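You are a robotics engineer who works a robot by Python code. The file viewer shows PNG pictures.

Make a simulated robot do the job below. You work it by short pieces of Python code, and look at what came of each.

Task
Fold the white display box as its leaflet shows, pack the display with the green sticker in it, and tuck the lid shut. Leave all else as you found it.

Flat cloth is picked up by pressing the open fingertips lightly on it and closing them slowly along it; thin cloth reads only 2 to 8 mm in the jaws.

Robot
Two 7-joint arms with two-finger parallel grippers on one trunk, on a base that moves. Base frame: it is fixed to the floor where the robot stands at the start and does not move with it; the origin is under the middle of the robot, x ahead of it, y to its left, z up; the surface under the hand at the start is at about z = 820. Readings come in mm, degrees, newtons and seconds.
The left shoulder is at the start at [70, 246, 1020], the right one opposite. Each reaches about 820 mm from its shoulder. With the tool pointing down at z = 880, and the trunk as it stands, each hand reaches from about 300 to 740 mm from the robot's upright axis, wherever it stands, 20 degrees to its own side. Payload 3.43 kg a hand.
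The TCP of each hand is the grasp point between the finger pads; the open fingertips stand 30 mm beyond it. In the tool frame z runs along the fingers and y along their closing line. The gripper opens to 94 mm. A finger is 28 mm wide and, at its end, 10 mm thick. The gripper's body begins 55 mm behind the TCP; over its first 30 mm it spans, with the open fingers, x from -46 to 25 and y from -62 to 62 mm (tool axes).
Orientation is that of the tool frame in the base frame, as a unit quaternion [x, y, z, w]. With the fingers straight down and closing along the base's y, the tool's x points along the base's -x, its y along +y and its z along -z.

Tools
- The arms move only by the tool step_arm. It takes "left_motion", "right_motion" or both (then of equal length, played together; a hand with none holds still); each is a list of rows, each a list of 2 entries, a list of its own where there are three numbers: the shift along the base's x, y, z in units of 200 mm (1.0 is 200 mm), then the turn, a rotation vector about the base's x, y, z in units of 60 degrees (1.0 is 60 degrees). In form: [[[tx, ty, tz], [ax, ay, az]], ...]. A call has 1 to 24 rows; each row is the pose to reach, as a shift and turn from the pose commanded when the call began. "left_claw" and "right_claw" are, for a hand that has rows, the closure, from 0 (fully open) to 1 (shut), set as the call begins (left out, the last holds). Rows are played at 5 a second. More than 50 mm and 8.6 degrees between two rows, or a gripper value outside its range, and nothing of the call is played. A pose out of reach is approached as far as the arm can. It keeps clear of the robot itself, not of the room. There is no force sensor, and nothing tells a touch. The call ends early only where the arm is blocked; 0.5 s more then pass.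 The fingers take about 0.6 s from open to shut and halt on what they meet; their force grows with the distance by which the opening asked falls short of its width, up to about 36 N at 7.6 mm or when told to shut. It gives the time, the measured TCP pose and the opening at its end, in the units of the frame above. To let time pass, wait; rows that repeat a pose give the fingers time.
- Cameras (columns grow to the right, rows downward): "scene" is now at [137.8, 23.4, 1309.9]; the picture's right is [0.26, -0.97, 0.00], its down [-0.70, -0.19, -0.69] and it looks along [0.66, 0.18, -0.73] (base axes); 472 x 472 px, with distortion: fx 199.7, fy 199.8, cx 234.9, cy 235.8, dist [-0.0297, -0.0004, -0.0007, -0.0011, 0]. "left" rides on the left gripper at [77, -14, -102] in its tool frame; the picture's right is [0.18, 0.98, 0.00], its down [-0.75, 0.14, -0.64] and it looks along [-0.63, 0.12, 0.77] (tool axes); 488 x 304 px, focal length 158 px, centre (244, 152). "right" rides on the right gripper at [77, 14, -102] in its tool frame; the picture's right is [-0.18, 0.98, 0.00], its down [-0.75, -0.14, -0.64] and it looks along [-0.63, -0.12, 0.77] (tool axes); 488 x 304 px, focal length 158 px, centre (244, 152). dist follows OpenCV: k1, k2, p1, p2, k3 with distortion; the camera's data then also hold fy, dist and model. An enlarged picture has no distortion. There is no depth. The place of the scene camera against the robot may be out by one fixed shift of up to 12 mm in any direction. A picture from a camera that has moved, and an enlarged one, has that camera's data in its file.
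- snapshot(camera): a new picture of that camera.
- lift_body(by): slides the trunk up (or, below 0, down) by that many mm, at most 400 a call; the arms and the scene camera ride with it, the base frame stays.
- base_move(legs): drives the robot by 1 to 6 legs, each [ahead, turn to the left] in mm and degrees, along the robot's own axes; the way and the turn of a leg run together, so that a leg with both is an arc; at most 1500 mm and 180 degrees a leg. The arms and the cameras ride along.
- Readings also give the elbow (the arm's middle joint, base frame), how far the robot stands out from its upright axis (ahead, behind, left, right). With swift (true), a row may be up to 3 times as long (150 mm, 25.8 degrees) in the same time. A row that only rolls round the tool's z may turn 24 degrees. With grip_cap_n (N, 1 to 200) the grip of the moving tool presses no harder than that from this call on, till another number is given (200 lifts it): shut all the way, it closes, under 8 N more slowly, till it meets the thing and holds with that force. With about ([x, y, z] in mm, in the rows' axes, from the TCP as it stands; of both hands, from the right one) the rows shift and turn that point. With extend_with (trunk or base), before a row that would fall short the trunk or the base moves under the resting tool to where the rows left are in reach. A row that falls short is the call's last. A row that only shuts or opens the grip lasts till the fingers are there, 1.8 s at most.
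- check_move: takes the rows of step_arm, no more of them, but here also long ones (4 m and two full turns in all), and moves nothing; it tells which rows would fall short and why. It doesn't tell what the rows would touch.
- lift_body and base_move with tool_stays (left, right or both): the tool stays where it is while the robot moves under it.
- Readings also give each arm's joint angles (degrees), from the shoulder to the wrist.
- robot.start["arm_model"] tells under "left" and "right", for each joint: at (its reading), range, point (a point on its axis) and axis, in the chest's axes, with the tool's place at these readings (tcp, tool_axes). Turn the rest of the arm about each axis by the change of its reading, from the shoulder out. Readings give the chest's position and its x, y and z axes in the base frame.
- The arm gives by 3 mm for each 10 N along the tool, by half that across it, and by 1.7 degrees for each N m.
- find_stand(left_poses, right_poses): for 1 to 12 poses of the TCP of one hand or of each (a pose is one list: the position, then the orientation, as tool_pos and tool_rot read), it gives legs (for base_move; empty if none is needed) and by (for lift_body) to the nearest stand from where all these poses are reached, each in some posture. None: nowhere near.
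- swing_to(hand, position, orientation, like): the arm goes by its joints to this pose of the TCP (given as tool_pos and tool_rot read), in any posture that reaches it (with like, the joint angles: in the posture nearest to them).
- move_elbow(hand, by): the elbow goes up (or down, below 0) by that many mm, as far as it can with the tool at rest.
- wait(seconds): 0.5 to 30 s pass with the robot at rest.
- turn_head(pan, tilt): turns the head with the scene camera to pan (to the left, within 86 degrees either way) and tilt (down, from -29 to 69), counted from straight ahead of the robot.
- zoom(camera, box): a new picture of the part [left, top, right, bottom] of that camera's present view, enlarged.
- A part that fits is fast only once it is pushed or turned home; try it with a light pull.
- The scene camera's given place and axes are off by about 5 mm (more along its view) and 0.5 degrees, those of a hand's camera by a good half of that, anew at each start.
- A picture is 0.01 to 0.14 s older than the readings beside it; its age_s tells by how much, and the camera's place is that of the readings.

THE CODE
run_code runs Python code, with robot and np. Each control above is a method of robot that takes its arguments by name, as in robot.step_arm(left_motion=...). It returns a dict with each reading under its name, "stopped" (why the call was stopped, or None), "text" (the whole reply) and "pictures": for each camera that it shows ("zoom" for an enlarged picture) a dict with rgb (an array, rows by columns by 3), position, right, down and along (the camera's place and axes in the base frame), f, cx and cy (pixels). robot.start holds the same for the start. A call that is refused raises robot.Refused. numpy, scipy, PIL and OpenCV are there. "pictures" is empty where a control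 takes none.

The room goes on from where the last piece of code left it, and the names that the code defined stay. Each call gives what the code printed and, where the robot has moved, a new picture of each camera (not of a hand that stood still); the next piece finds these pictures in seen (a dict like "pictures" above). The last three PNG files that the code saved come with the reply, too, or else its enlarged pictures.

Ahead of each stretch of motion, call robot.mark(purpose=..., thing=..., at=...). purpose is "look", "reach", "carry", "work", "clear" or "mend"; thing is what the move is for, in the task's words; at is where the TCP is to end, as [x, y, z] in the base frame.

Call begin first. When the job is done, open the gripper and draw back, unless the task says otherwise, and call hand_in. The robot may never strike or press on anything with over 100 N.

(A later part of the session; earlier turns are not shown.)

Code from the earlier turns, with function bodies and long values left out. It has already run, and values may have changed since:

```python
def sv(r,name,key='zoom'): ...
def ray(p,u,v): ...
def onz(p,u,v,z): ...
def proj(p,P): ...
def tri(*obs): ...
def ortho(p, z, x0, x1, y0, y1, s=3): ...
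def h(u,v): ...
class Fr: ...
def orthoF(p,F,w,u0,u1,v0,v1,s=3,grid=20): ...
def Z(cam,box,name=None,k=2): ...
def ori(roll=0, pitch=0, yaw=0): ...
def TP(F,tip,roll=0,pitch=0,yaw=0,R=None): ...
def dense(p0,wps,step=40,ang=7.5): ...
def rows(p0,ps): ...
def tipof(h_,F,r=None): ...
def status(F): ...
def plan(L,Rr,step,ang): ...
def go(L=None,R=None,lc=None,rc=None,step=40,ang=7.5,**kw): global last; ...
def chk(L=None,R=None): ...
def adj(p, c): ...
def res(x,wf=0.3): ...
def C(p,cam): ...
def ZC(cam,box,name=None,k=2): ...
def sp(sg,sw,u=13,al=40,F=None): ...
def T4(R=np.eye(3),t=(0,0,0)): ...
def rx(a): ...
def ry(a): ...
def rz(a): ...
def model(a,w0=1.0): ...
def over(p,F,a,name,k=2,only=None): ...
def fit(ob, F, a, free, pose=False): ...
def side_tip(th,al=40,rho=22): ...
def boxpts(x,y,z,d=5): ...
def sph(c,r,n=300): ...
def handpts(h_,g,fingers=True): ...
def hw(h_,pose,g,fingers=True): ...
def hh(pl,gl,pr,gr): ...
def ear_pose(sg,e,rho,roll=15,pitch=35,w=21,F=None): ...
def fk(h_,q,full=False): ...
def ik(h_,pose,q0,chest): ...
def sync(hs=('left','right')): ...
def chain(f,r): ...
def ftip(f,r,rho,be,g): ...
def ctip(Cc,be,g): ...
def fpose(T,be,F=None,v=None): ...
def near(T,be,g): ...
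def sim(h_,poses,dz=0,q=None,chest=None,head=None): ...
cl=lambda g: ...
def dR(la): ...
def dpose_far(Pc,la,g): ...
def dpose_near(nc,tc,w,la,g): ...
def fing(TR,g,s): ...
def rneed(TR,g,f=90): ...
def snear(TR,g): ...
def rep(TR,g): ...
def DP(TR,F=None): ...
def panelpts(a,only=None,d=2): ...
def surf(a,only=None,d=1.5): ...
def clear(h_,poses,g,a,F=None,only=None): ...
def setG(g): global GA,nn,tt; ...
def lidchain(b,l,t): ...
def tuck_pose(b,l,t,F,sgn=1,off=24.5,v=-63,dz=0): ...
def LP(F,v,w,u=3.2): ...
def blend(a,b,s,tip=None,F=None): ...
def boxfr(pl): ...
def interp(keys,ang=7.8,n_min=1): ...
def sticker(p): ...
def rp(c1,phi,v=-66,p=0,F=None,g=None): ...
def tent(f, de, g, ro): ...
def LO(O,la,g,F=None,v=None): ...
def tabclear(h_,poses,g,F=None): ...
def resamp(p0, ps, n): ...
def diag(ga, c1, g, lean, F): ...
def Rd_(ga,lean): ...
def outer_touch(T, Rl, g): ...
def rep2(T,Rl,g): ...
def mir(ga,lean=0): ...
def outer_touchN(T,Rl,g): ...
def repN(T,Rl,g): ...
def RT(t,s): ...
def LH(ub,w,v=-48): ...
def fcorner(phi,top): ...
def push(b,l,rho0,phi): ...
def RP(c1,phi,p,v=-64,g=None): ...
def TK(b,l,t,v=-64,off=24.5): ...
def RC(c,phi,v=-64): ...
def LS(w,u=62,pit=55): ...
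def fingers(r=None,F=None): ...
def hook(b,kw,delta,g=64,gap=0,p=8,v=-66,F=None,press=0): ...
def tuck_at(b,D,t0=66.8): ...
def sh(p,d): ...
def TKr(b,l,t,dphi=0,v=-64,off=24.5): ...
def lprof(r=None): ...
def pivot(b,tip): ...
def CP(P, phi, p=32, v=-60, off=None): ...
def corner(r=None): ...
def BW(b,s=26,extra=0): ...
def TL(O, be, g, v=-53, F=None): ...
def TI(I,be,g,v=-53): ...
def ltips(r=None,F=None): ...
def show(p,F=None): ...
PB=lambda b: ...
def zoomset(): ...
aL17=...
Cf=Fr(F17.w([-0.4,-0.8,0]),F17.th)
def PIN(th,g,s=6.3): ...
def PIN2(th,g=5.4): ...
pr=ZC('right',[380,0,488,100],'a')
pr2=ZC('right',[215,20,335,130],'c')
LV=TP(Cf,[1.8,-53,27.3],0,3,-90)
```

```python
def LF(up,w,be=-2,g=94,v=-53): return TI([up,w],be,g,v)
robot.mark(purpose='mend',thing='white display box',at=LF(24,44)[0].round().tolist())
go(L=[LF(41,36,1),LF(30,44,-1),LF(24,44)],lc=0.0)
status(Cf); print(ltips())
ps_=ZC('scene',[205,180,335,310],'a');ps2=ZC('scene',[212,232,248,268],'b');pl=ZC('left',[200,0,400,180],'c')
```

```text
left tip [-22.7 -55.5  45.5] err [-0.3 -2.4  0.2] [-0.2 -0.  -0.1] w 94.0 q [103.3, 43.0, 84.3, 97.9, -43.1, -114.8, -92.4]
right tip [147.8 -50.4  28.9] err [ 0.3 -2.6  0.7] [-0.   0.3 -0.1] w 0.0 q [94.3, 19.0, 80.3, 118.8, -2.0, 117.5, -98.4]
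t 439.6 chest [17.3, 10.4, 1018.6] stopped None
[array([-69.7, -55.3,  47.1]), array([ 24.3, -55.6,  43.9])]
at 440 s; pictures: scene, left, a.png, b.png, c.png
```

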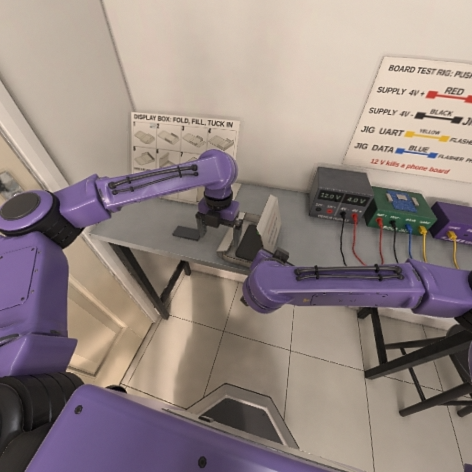

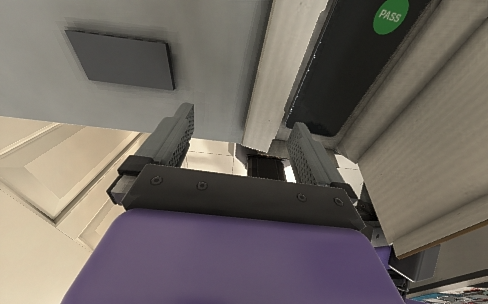

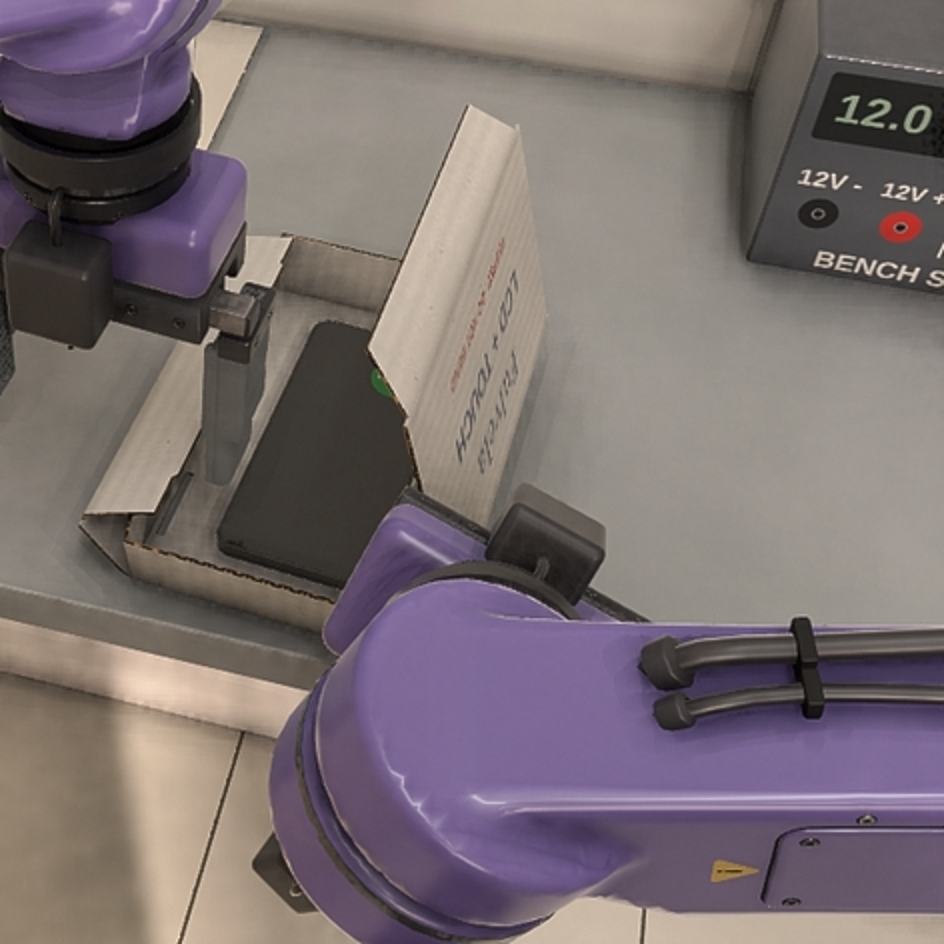

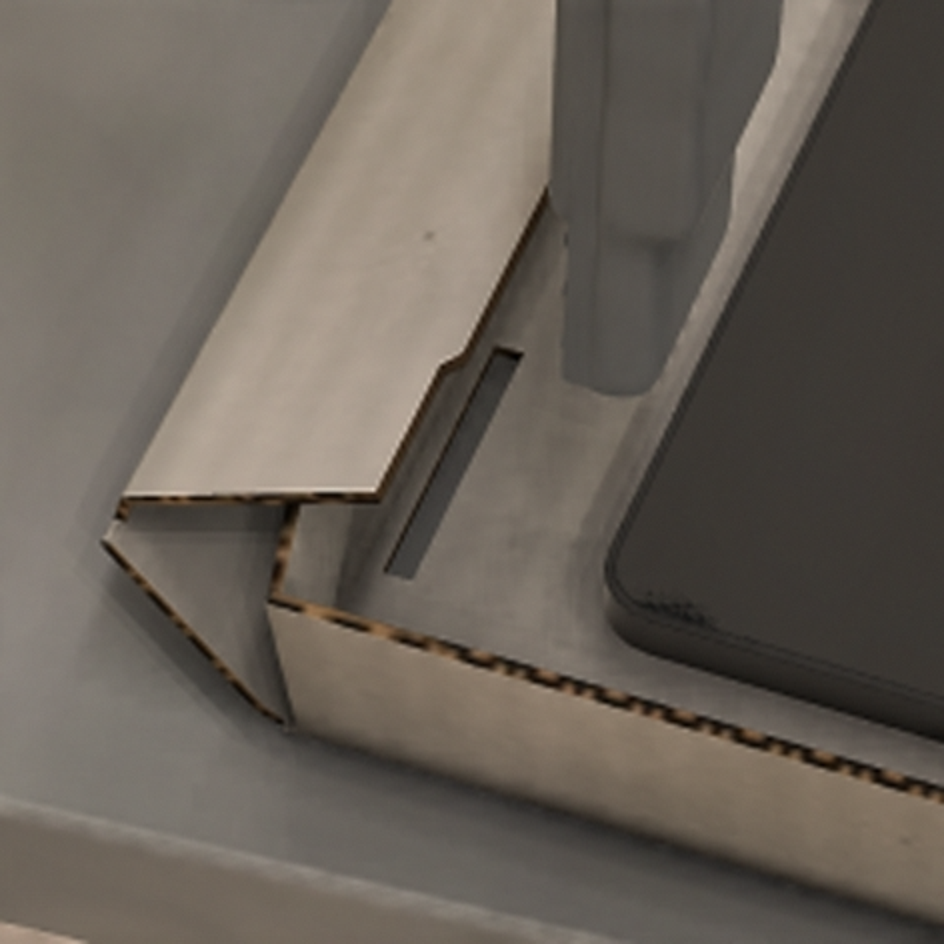

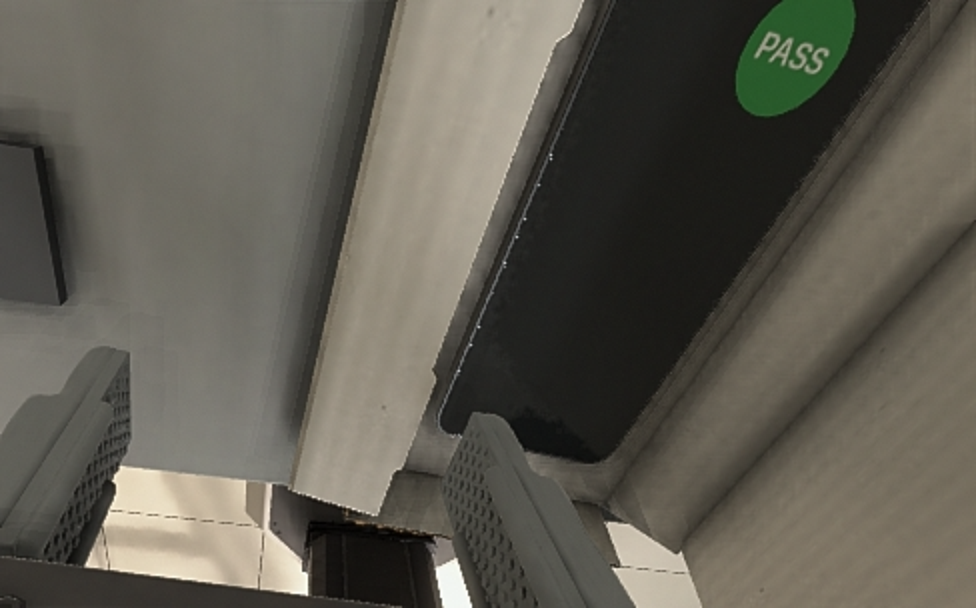

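```python
pr=ZC('right',[215,20,335,130],'c')
ob=[(ps2,'front',0,(289,724)),(ps2,'front',1,(104,541)),(ps2,'inner',0,(125,497)),(ps2,'inner',1,(380,497)),(ps2,'sideR',1,(271,600)),(ps2,'slotR',3,(386,571)),(ps2,'slotR',2,(411,577)),(ps2,'slotR',1,(522,353)),(ps2,'slotR',0,(496,346)),
    (pl,'inner',11,(293,484)),(pl,'inner',10,(378,515)),(ps_,'sideL',1,(292,235)),(ps_,'back',2,(549,318)),(ps_,'lid',2,(519,126)),(ps_,'tuck',2,(470,105)),(ps_,'tuck',1,(369,349)),(ps_,'tuck',0,(408,419))]
aL18,F18=fit(ob,Cf,aL17,['f','r1','r2','sR','sL','b','l','t'],pose=True)
over(ps2,F18,aL18,'a'); over(pr,F18,aL18,'c',only=['back','side']); over(pl,F18,aL18,'b')
P=model(aL18); print(P['inner'].round(1)[[0,1,3]],P['earR'].round(1))
def hit(p,q,w,F):
    x,y=h(*q); d=np.array(p['along'])+(x-p['cx'])/p['f']*np.array(p['right'])+(y-p['cy'])/p['f']*np.array(p['down'])
    o=F.l(np.array(p['position'])); d=F.R.T@d; return (o+d*(w-o[2])/d[2]).round(1)
print([hit(ps2,q,8.5,F18) for q in((612,545),(875,0),(944,708))],[hit(pl,q,8.5,F18) for q in((441,412),(611,0),(612,445),(915,0))])
```

```text
{'f': 76.4, 'r1': 1.2, 'r2': 13.9, 'sR': 140.5, 'sL': 45.7, 'b': 67.4, 'l': 31.1, 't': 17.7, 'du': 3.4, 'dv': -58.5, 'dth': 10.9} res mm [-2.9, 50.4, 6.9, 48.4, 4.2, 47.9, -21.3, 25.9, 4.7, 29.9, -5.7, 47.5, -5.0, 47.3, -11.0, 43.7, -11.5, 44.1, 23.8, -118.5, 4.6, -96.4, -37.8, 27.4, -33.6, 10.8, -20.0, 10.8, -9.4, 8.1, 16.8, 19.9, 13.3, 23.8]
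[[ -8.6 -91.5  37. ]
 [ -7.8 -88.5  67.5]
 [ -7.7 -67.   69.7]] [[  1.5 -91.6   2.6]
 [  1.5 -65.5 -29. ]
 [  1.5 -51.2 -17.3]
 [  1.5 -56.    4.7]
 [  1.5 -69.4  20.9]]
[array([24. , -9.3,  8.5]), array([43.4, 81.9,  8.5]), array([ 64.1, -26.4,   8.5])] [array([24.1, -6.7,  8.5]), array([45.5, 99.8,  8.5]), array([ 88.9, -19.3,   8.5]), array([113.3,  99.3,   8.5])]
at 440 s; pictures: a.png, c.png, b.png
```

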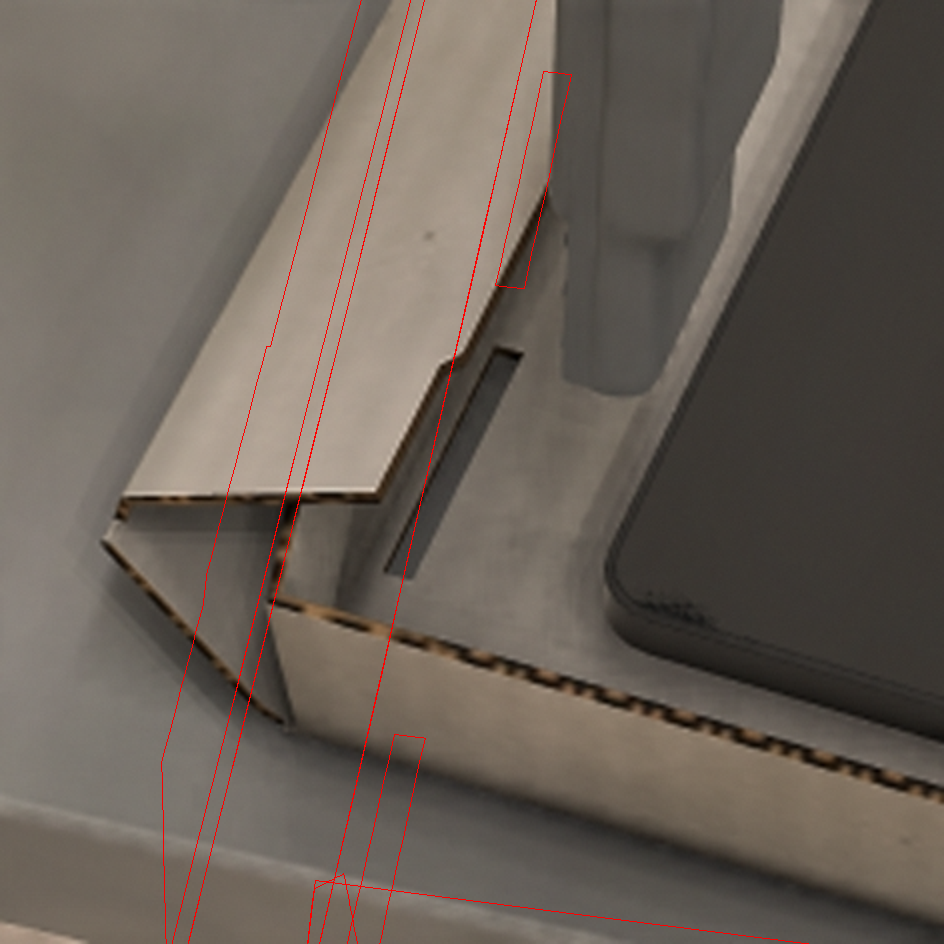

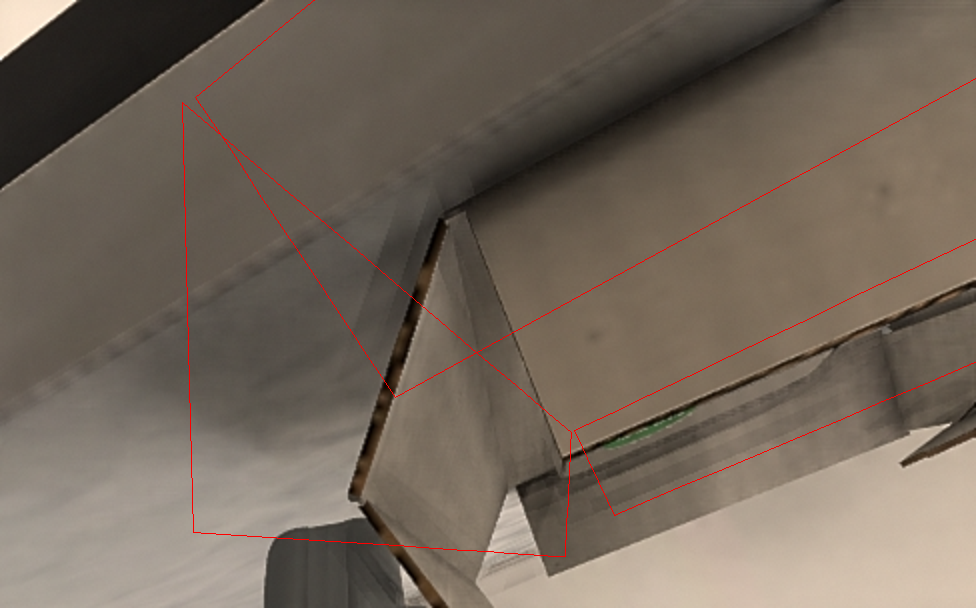

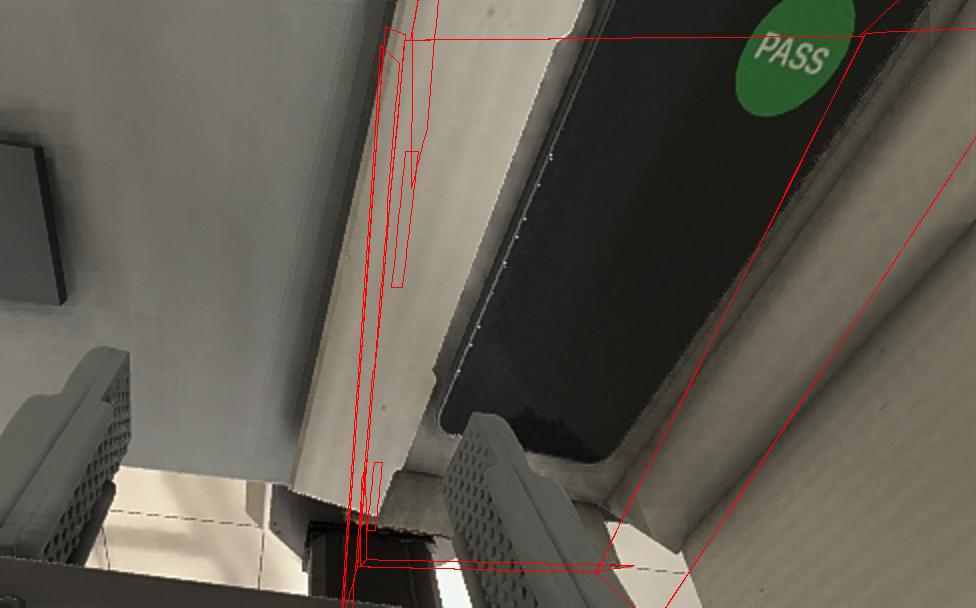

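```python
ob[9]=(pl,'inner',0,(293,484)); ob[10]=(pl,'inner',1,(378,515))
aL18,F18=fit(ob,Cf,{**aL17,'f':52,'r1':55,'r2':55},['f','r1','r2','sR','sL','b','l','t'],pose=True)
over(ps2,F18,aL18,'a'); over(pr,F18,aL18,'c',only=['back','side']); over(pl,F18,aL18,'b')
P=model(aL18); print(P['inner'].round(1)[[0,1,3]],P['earR'].round(1))
print([hit(ps2,q,8.5,F18) for q in((612,545),(875,0),(944,708))],[hit(pl,q,8.5,F18) for q in((441,412),(611,0),(612,445),(915,0))])
```

```text
{'f': 48.5, 'r1': 85.0, 'r2': 28.0, 'sR': 77.1, 'sL': 77.8, 'b': 46.7, 'l': 59.9, 't': 33.0, 'du': 2.0, 'dv': 0.5, 'dth': -0.9} res mm [-0.5, -0.1, -1.3, -0.9, -0.1, 0.7, -0.6, 0.3, -1.0, -0.4, 0.5, 0.1, 0.9, 0.3, 1.2, 0.3, 1.0, 0.3, 0.7, 2.0, -0.2, -0.1, -2.7, -1.9, 2.4, -0.6, 0.9, -0.3, 0.5, -0.7, -1.3, -0.6, -0.2, 0.2]
[[-19.1 -91.5  28.6]
 [  9.8 -88.5  38.3]
 [ 11.9 -67.   39. ]] [[   1.5  -94.1    3.4]
 [   1.5  -54.1   12.6]
 [   1.5  -58.2   30.6]
 [   1.5  -80.    36.2]
 [   1.5 -100.5   31.5]]
[array([ 27.7, -63.2,   8.5]), array([28.1, 30.1,  8.5]), array([ 70.5, -71.8,   8.5])] [array([ 27.3, -60.6,   8.5]), array([26.5, 48.1,  8.5]), array([ 93.3, -59.8,   8.5]), array([93. , 61.3,  8.5])]
at 440 s; pictures: a.png, c.png, b.png
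```

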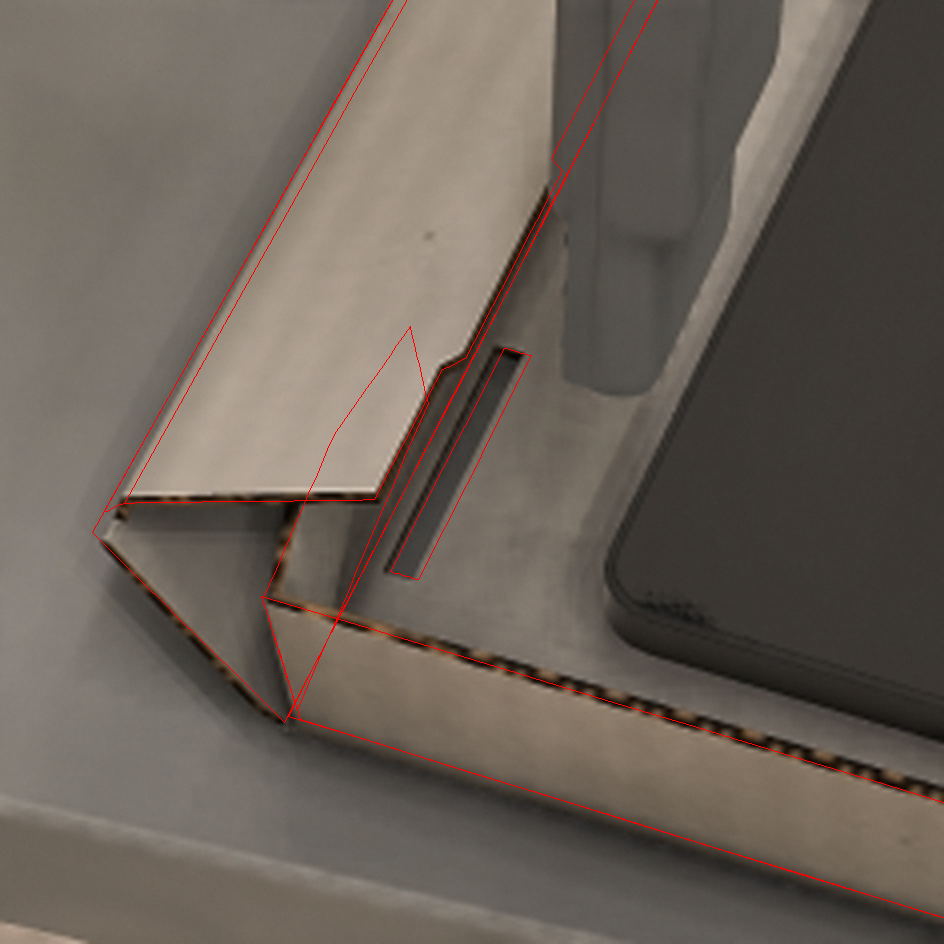

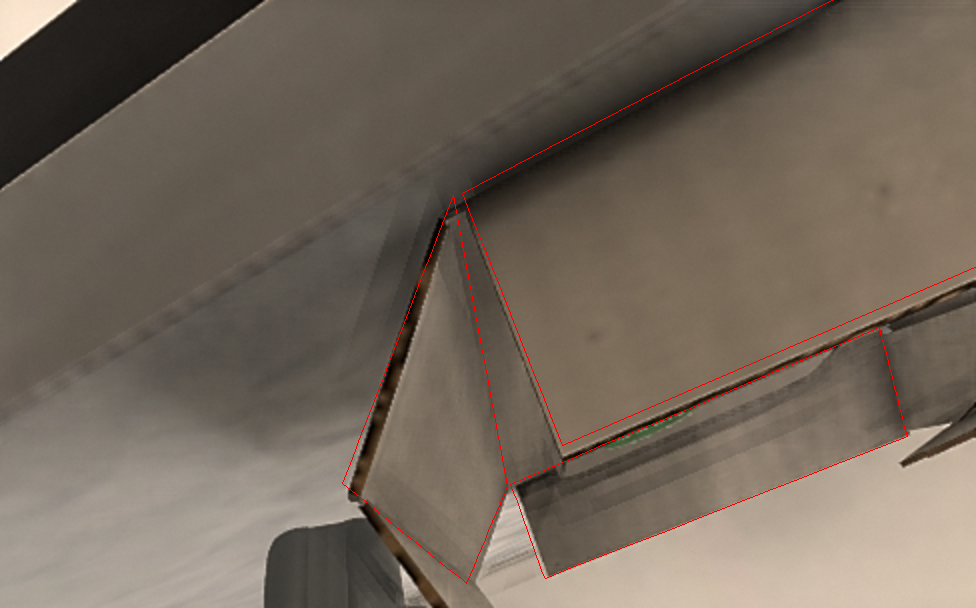

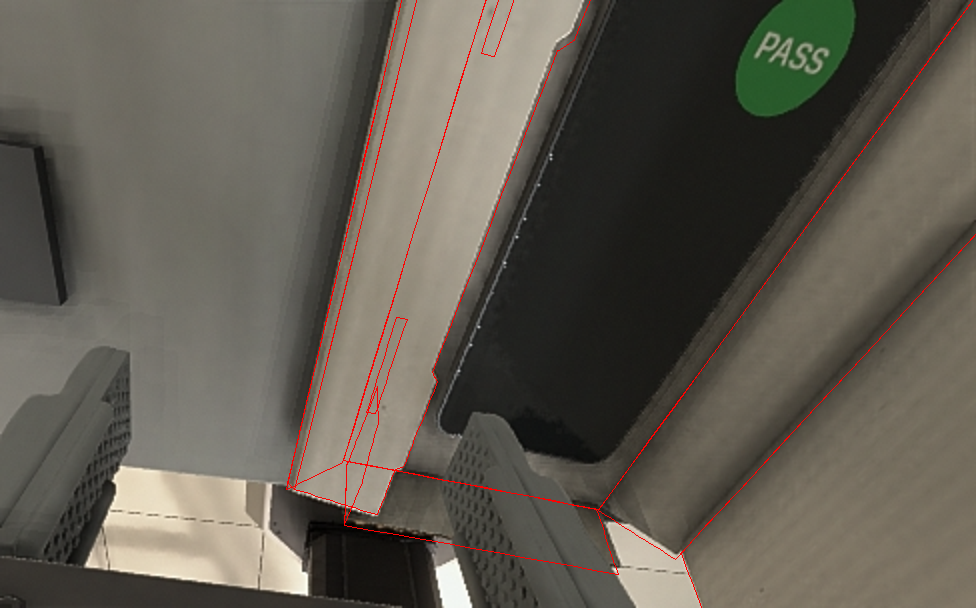

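```python
Cf=F18
robot.mark(purpose='mend',thing='white display box',at=LF(14.8,-1.4)[0].round().tolist())
go(L=[LF(17,36),LF(15,22),LF(14.8,11)])
status(Cf); print(ltips())
ps2=ZC('scene',[212,232,248,268],'a');pl=ZC('left',[240,70,340,180],'b')
print([hit(ps2,q,8.5,F18) for q in((612,545),)])
```

```text
left tip [-32.1 -54.7  13.1] err [-0.5 -1.7  0.8] [-0.1  0.1 -0.3] w 94.0 q [98.9, 44.4, 84.7, 98.7, -48.4, -111.8, -95.7]
right tip [146.6 -48.6  28.9] err [ 0.3 -2.6  0.7] [-0.   0.3 -0.1] w 0.0 q [94.4, 19.0, 80.4, 118.9, -1.9, 117.6, -98.5]
t 440.8 chest [19.1, 9.7, 1016.6] stopped None
[array([-79.1, -54.5,  14.8]), array([ 14.9, -55. ,  11.4])]
[array([ 28.1, -64.2,   8.5])]
at 441 s; pictures: scene, left, a.png, b.png
```

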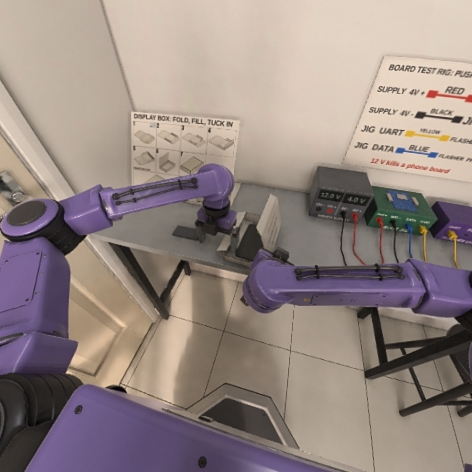

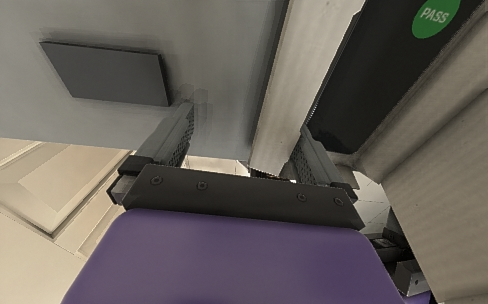

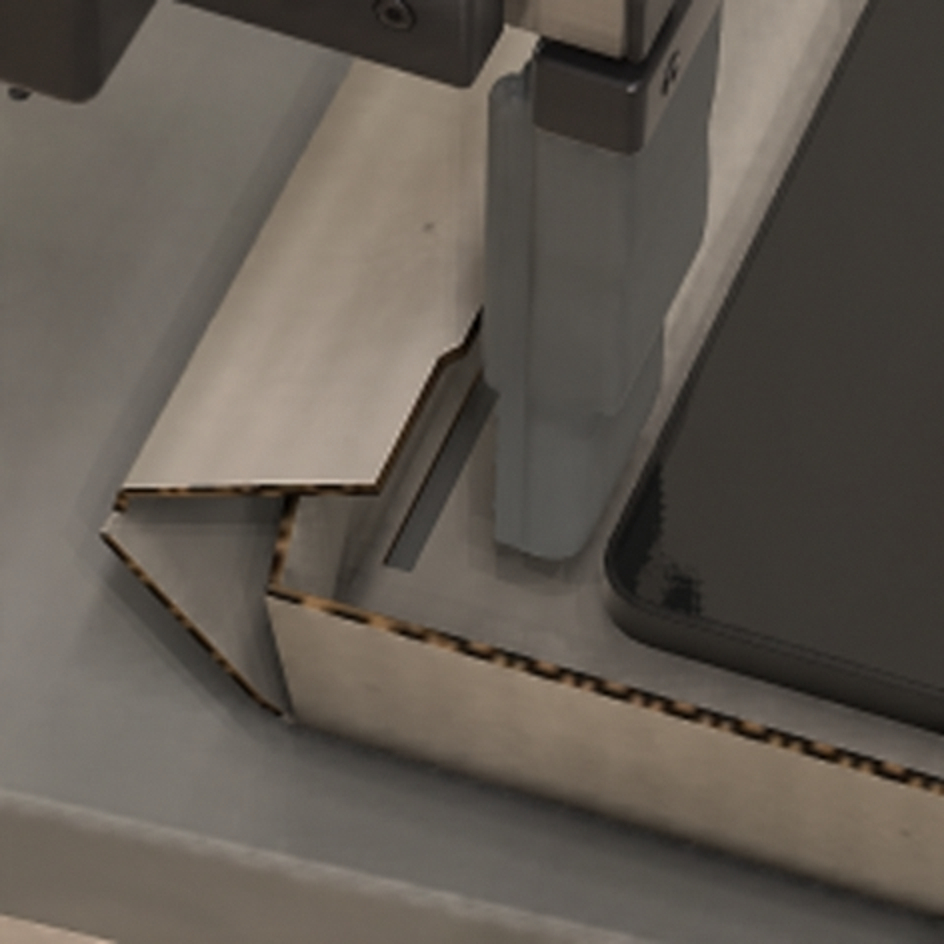

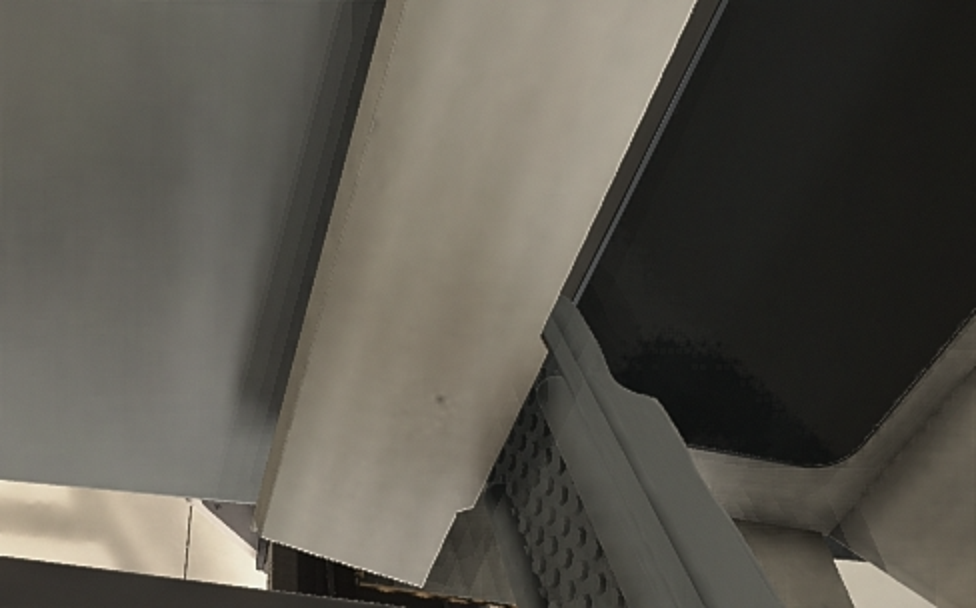

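```python
go(L=[LF(14.6,4),LF(14.6,-1.6)])
print(ltips())
robot.mark(purpose='work',thing='white display box',at=PB(118)[0].round().tolist())
go(R=[CP([129,21.5],-15,p=36,v=-55),CP([122,24],-15,p=36,v=-55),PB(74),PB(80)])
status(Cf); print(ltips(),corner())
ZC('scene',[205,180,335,310],'a');ZC('right',[215,20,335,130],'b');ZC('right',[330,0,488,200],'c')
```

```text
[array([-80.1, -54.9,   4.7]), array([ 13.8, -55.3,   1.7])]
left tip [-33.2 -55.    3.1] err [-1.6 -2.   3.4] [ 0.1 -0.4 -0.4] w 93.9 q [97.8, 44.7, 84.5, 98.8, -50.0, -110.1, -96.6]
right tip [129.3 -51.1  33.6] err [ 0.4 -2.5  0.9] [-0.1  0.2  0.1] w 0.0 q [95.3, 14.8, 80.6, 115.6, -0.9, 119.5, -98.3]
t 442.9 chest [18.7, 9.4, 1016.6] stopped None
[array([-80.1, -54.6,   4.4]), array([ 13.7, -55.3,   1.8])] [116.  -57.5  24.8]
at 443 s; pictures: scene, right, left, a.png, b.png, c.png
```

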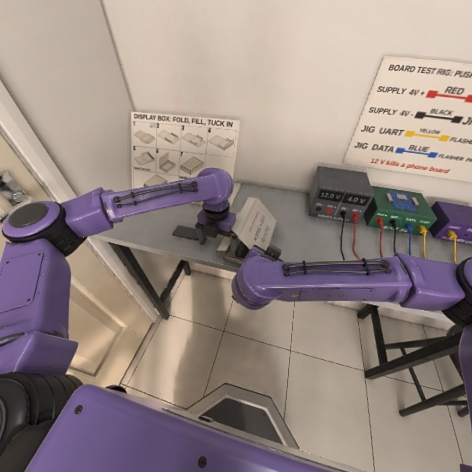

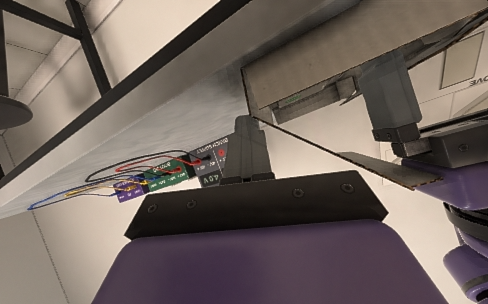

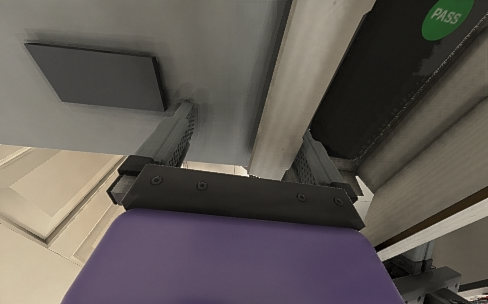

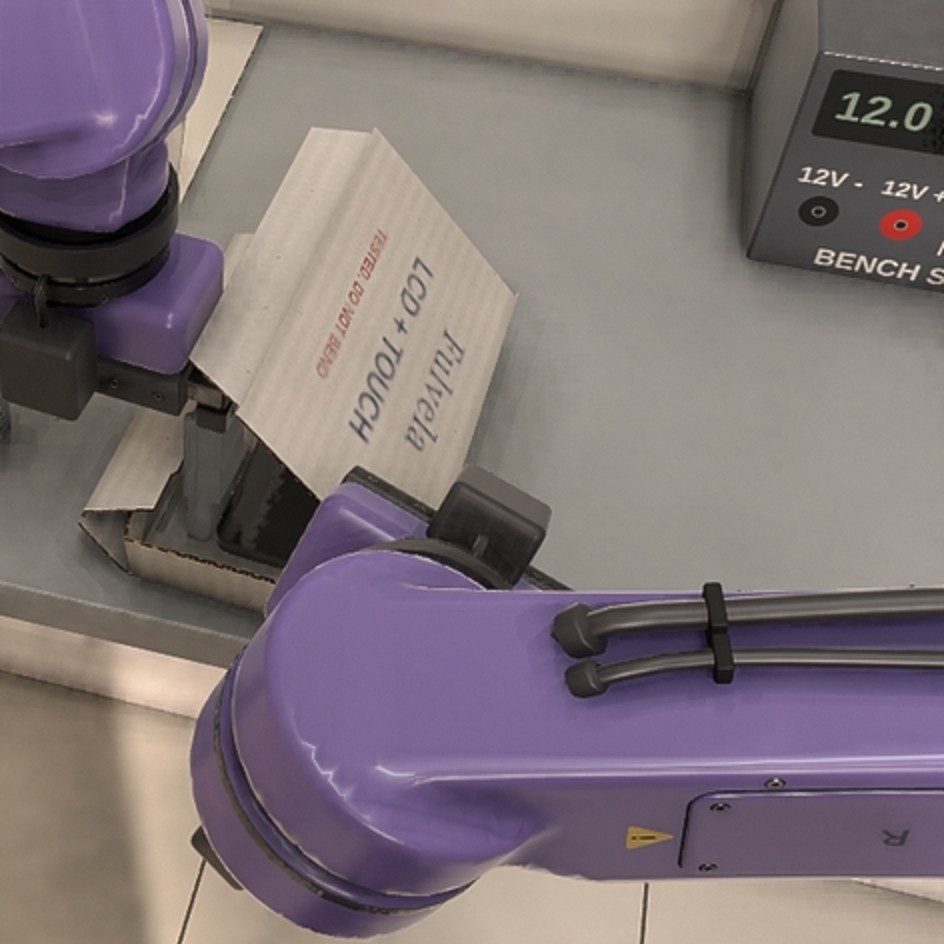

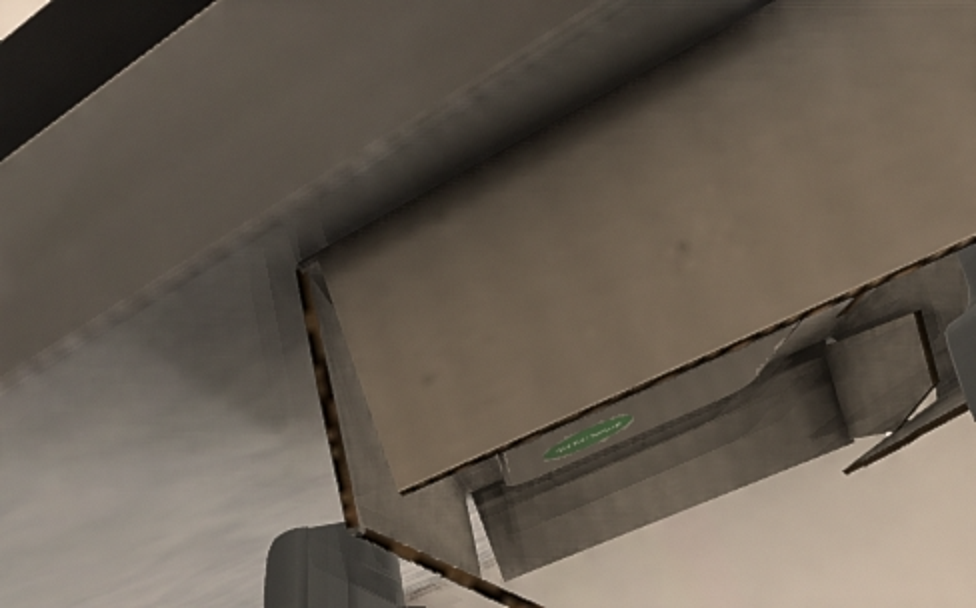

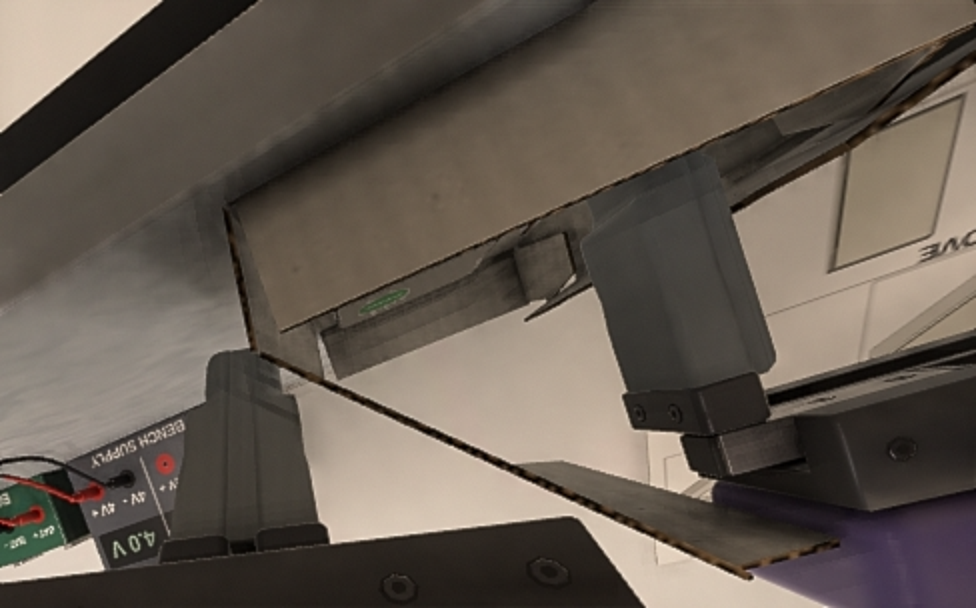

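```python
go(R=[PB(87),PB(93),PB(98),PB(103)])
status(Cf); print(ltips(),corner())
ZC('scene',[205,180,335,310],'a');ZC('right',[215,20,335,130],'b');ZC('right',[230,0,488,240],'c')
```

```text
left tip [-33.5 -54.8   3.1] err [-1.9 -1.9  3.4] [ 0.1 -0.4 -0.4] w 93.9 q [97.8, 44.8, 84.5, 98.8, -50.0, -110.1, -96.7]
right tip [120.5 -51.5  34.8] err [ 1.9 -2.9  2.1] [-0.1  0.1  0.1] w 0.0 q [95.5, 12.8, 80.6, 113.7, -0.6, 119.7, -98.3]
t 444.2 chest [18.8, 9.3, 1016.6] stopped None
[array([-80.4, -54.5,   4.4]), array([ 13.5, -55.1,   1.8])] [107.2 -58.   26. ]
at 444 s; pictures: scene, right, a.png, b.png, c.png
```

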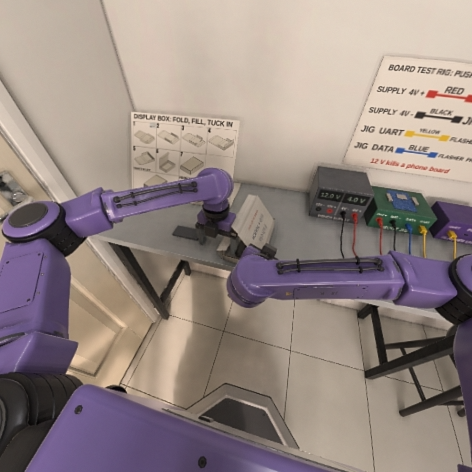

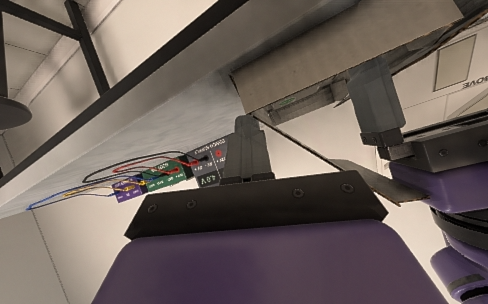

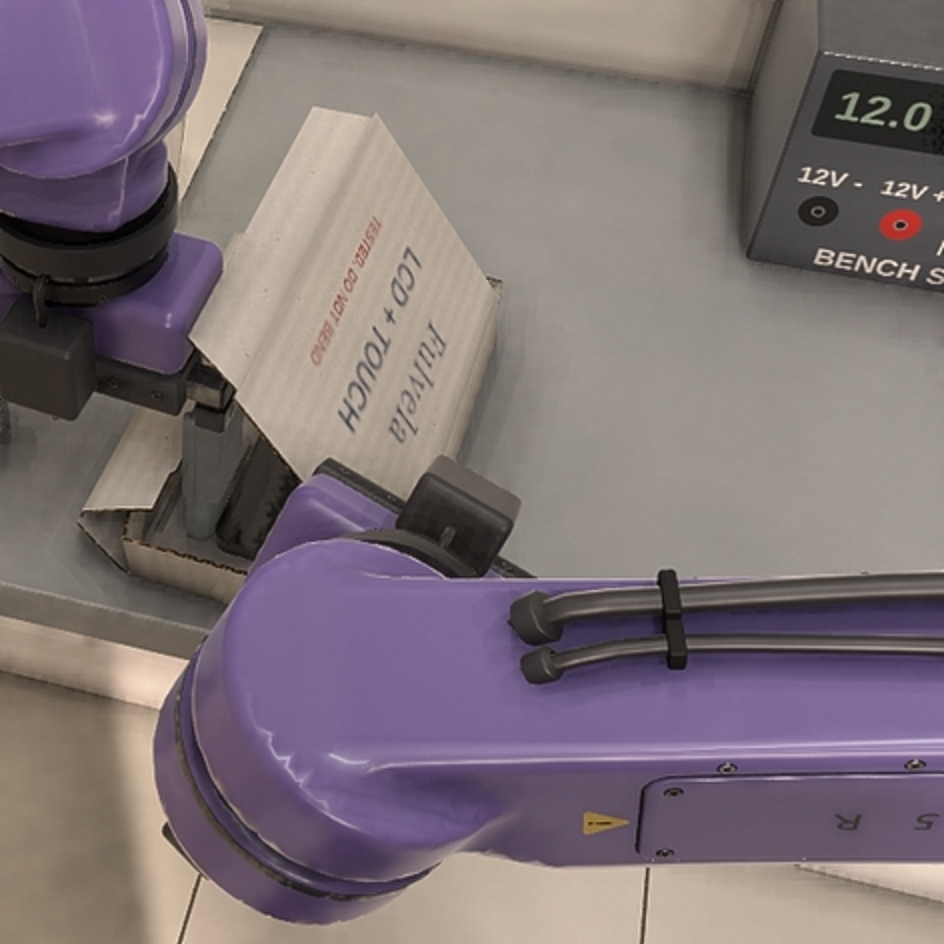

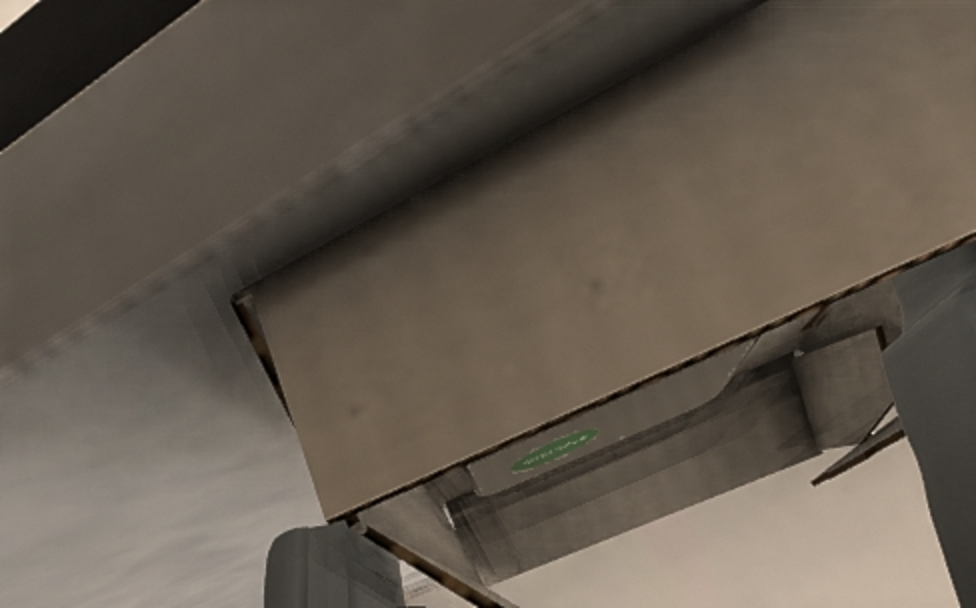

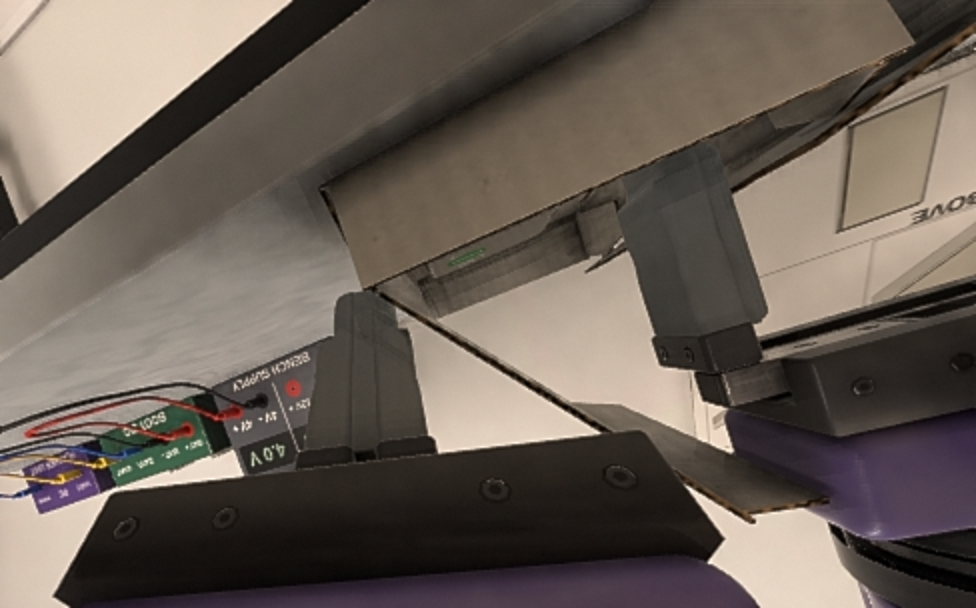

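```python
go(R=[PB(107),PB(111),PB(115)])
status(Cf); print(ltips(),corner())
ps_=ZC('scene',[205,180,335,310],'a');pr=ZC('right',[215,20,335,130],'b');ZC('right',[230,0,488,240],'c')
```

```text
left tip [-32.7 -54.3   3. ] err [-1.  -1.4  3.3] [ 0.1 -0.3 -0.3] w 93.9 q [97.9, 44.8, 84.5, 98.8, -50.0, -110.1, -96.6]
right tip [114.3 -52.2  32.8] err [ 0.9 -3.6  1.7] [-0.1  0.1  0.1] w 0.0 q [95.3, 11.7, 80.6, 112.7, -0.6, 119.6, -98.1]
t 445.1 chest [18.7, 9.2, 1016.7] stopped None
[array([-79.6, -54.1,   4.4]), array([ 14.3, -54.5,   1.6])] [101.  -58.6  24. ]
at 445 s; pictures: scene, right, a.png, b.png, c.png
```

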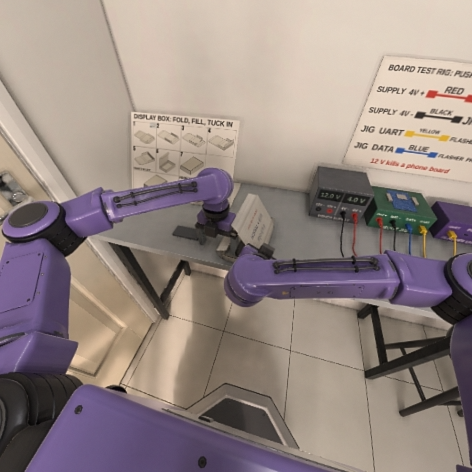

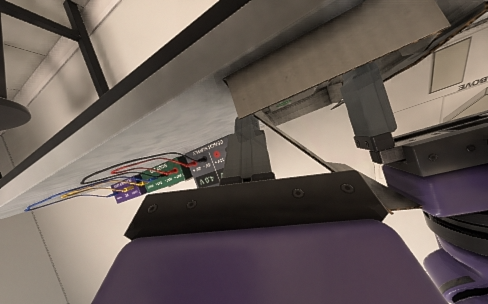

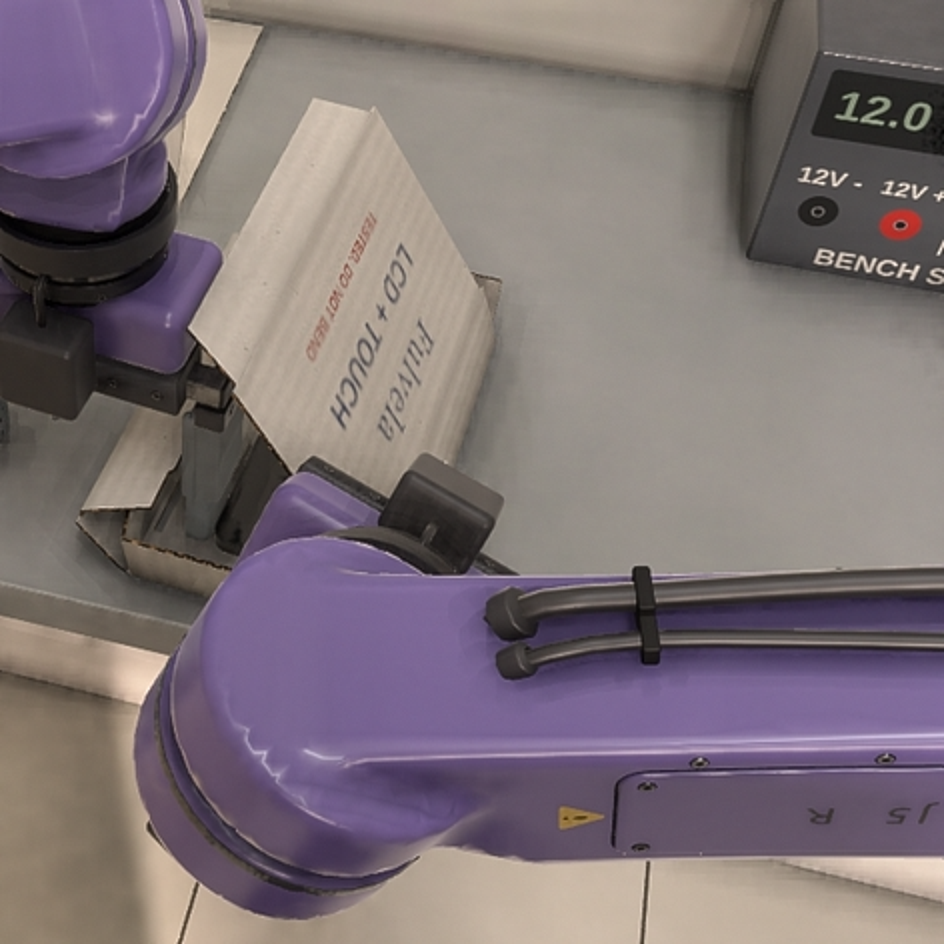

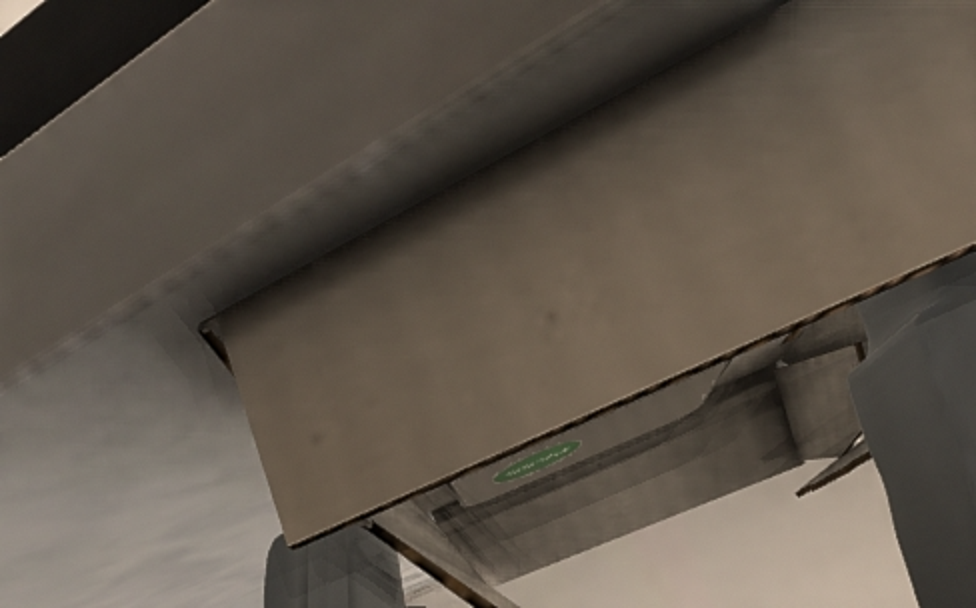

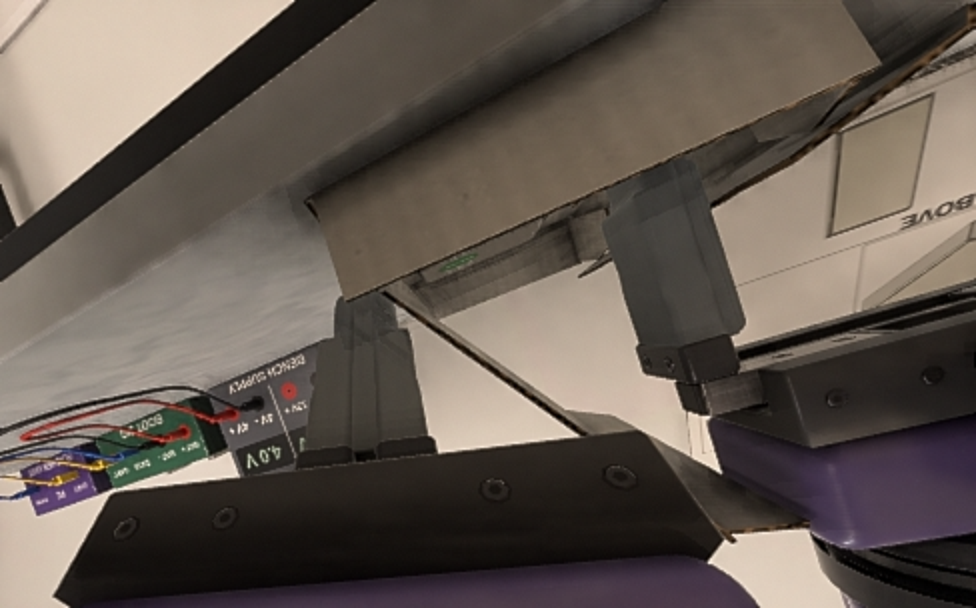

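```python
robot.mark(purpose='work',thing='white display box',at=PB(129)[0].round().tolist())
go(R=[PB(120),PB(125),PB(129)])
status(Cf); print(ltips(),corner())
ps_=ZC('scene',[205,180,335,310],'a');pr=ZC('right',[215,20,335,130],'b');ZC('right',[230,0,488,240],'c')
```

```text
left tip [-33.  -54.2   3. ] err [-1.4 -1.2  3.3] [ 0.1 -0.3  0.1] w 93.1 q [97.9, 44.8, 84.4, 98.8, -50.1, -110.1, -96.5]
right tip [108.7 -52.7  31.5] err [ 0.8 -4.1  3.6] [-0.1  0.1  0.1] w 0.0 q [95.1, 10.5, 80.4, 111.4, -0.6, 119.5, -98.0]
t 446.4 chest [17.6, 8.6, 1016.8] stopped None
[array([-79.6, -54.2,   4.4]), array([ 13.5, -54.1,   1.6])] [ 95.4 -59.1  22.7]
at 446 s; pictures: scene, right, a.png, b.png, c.png
```

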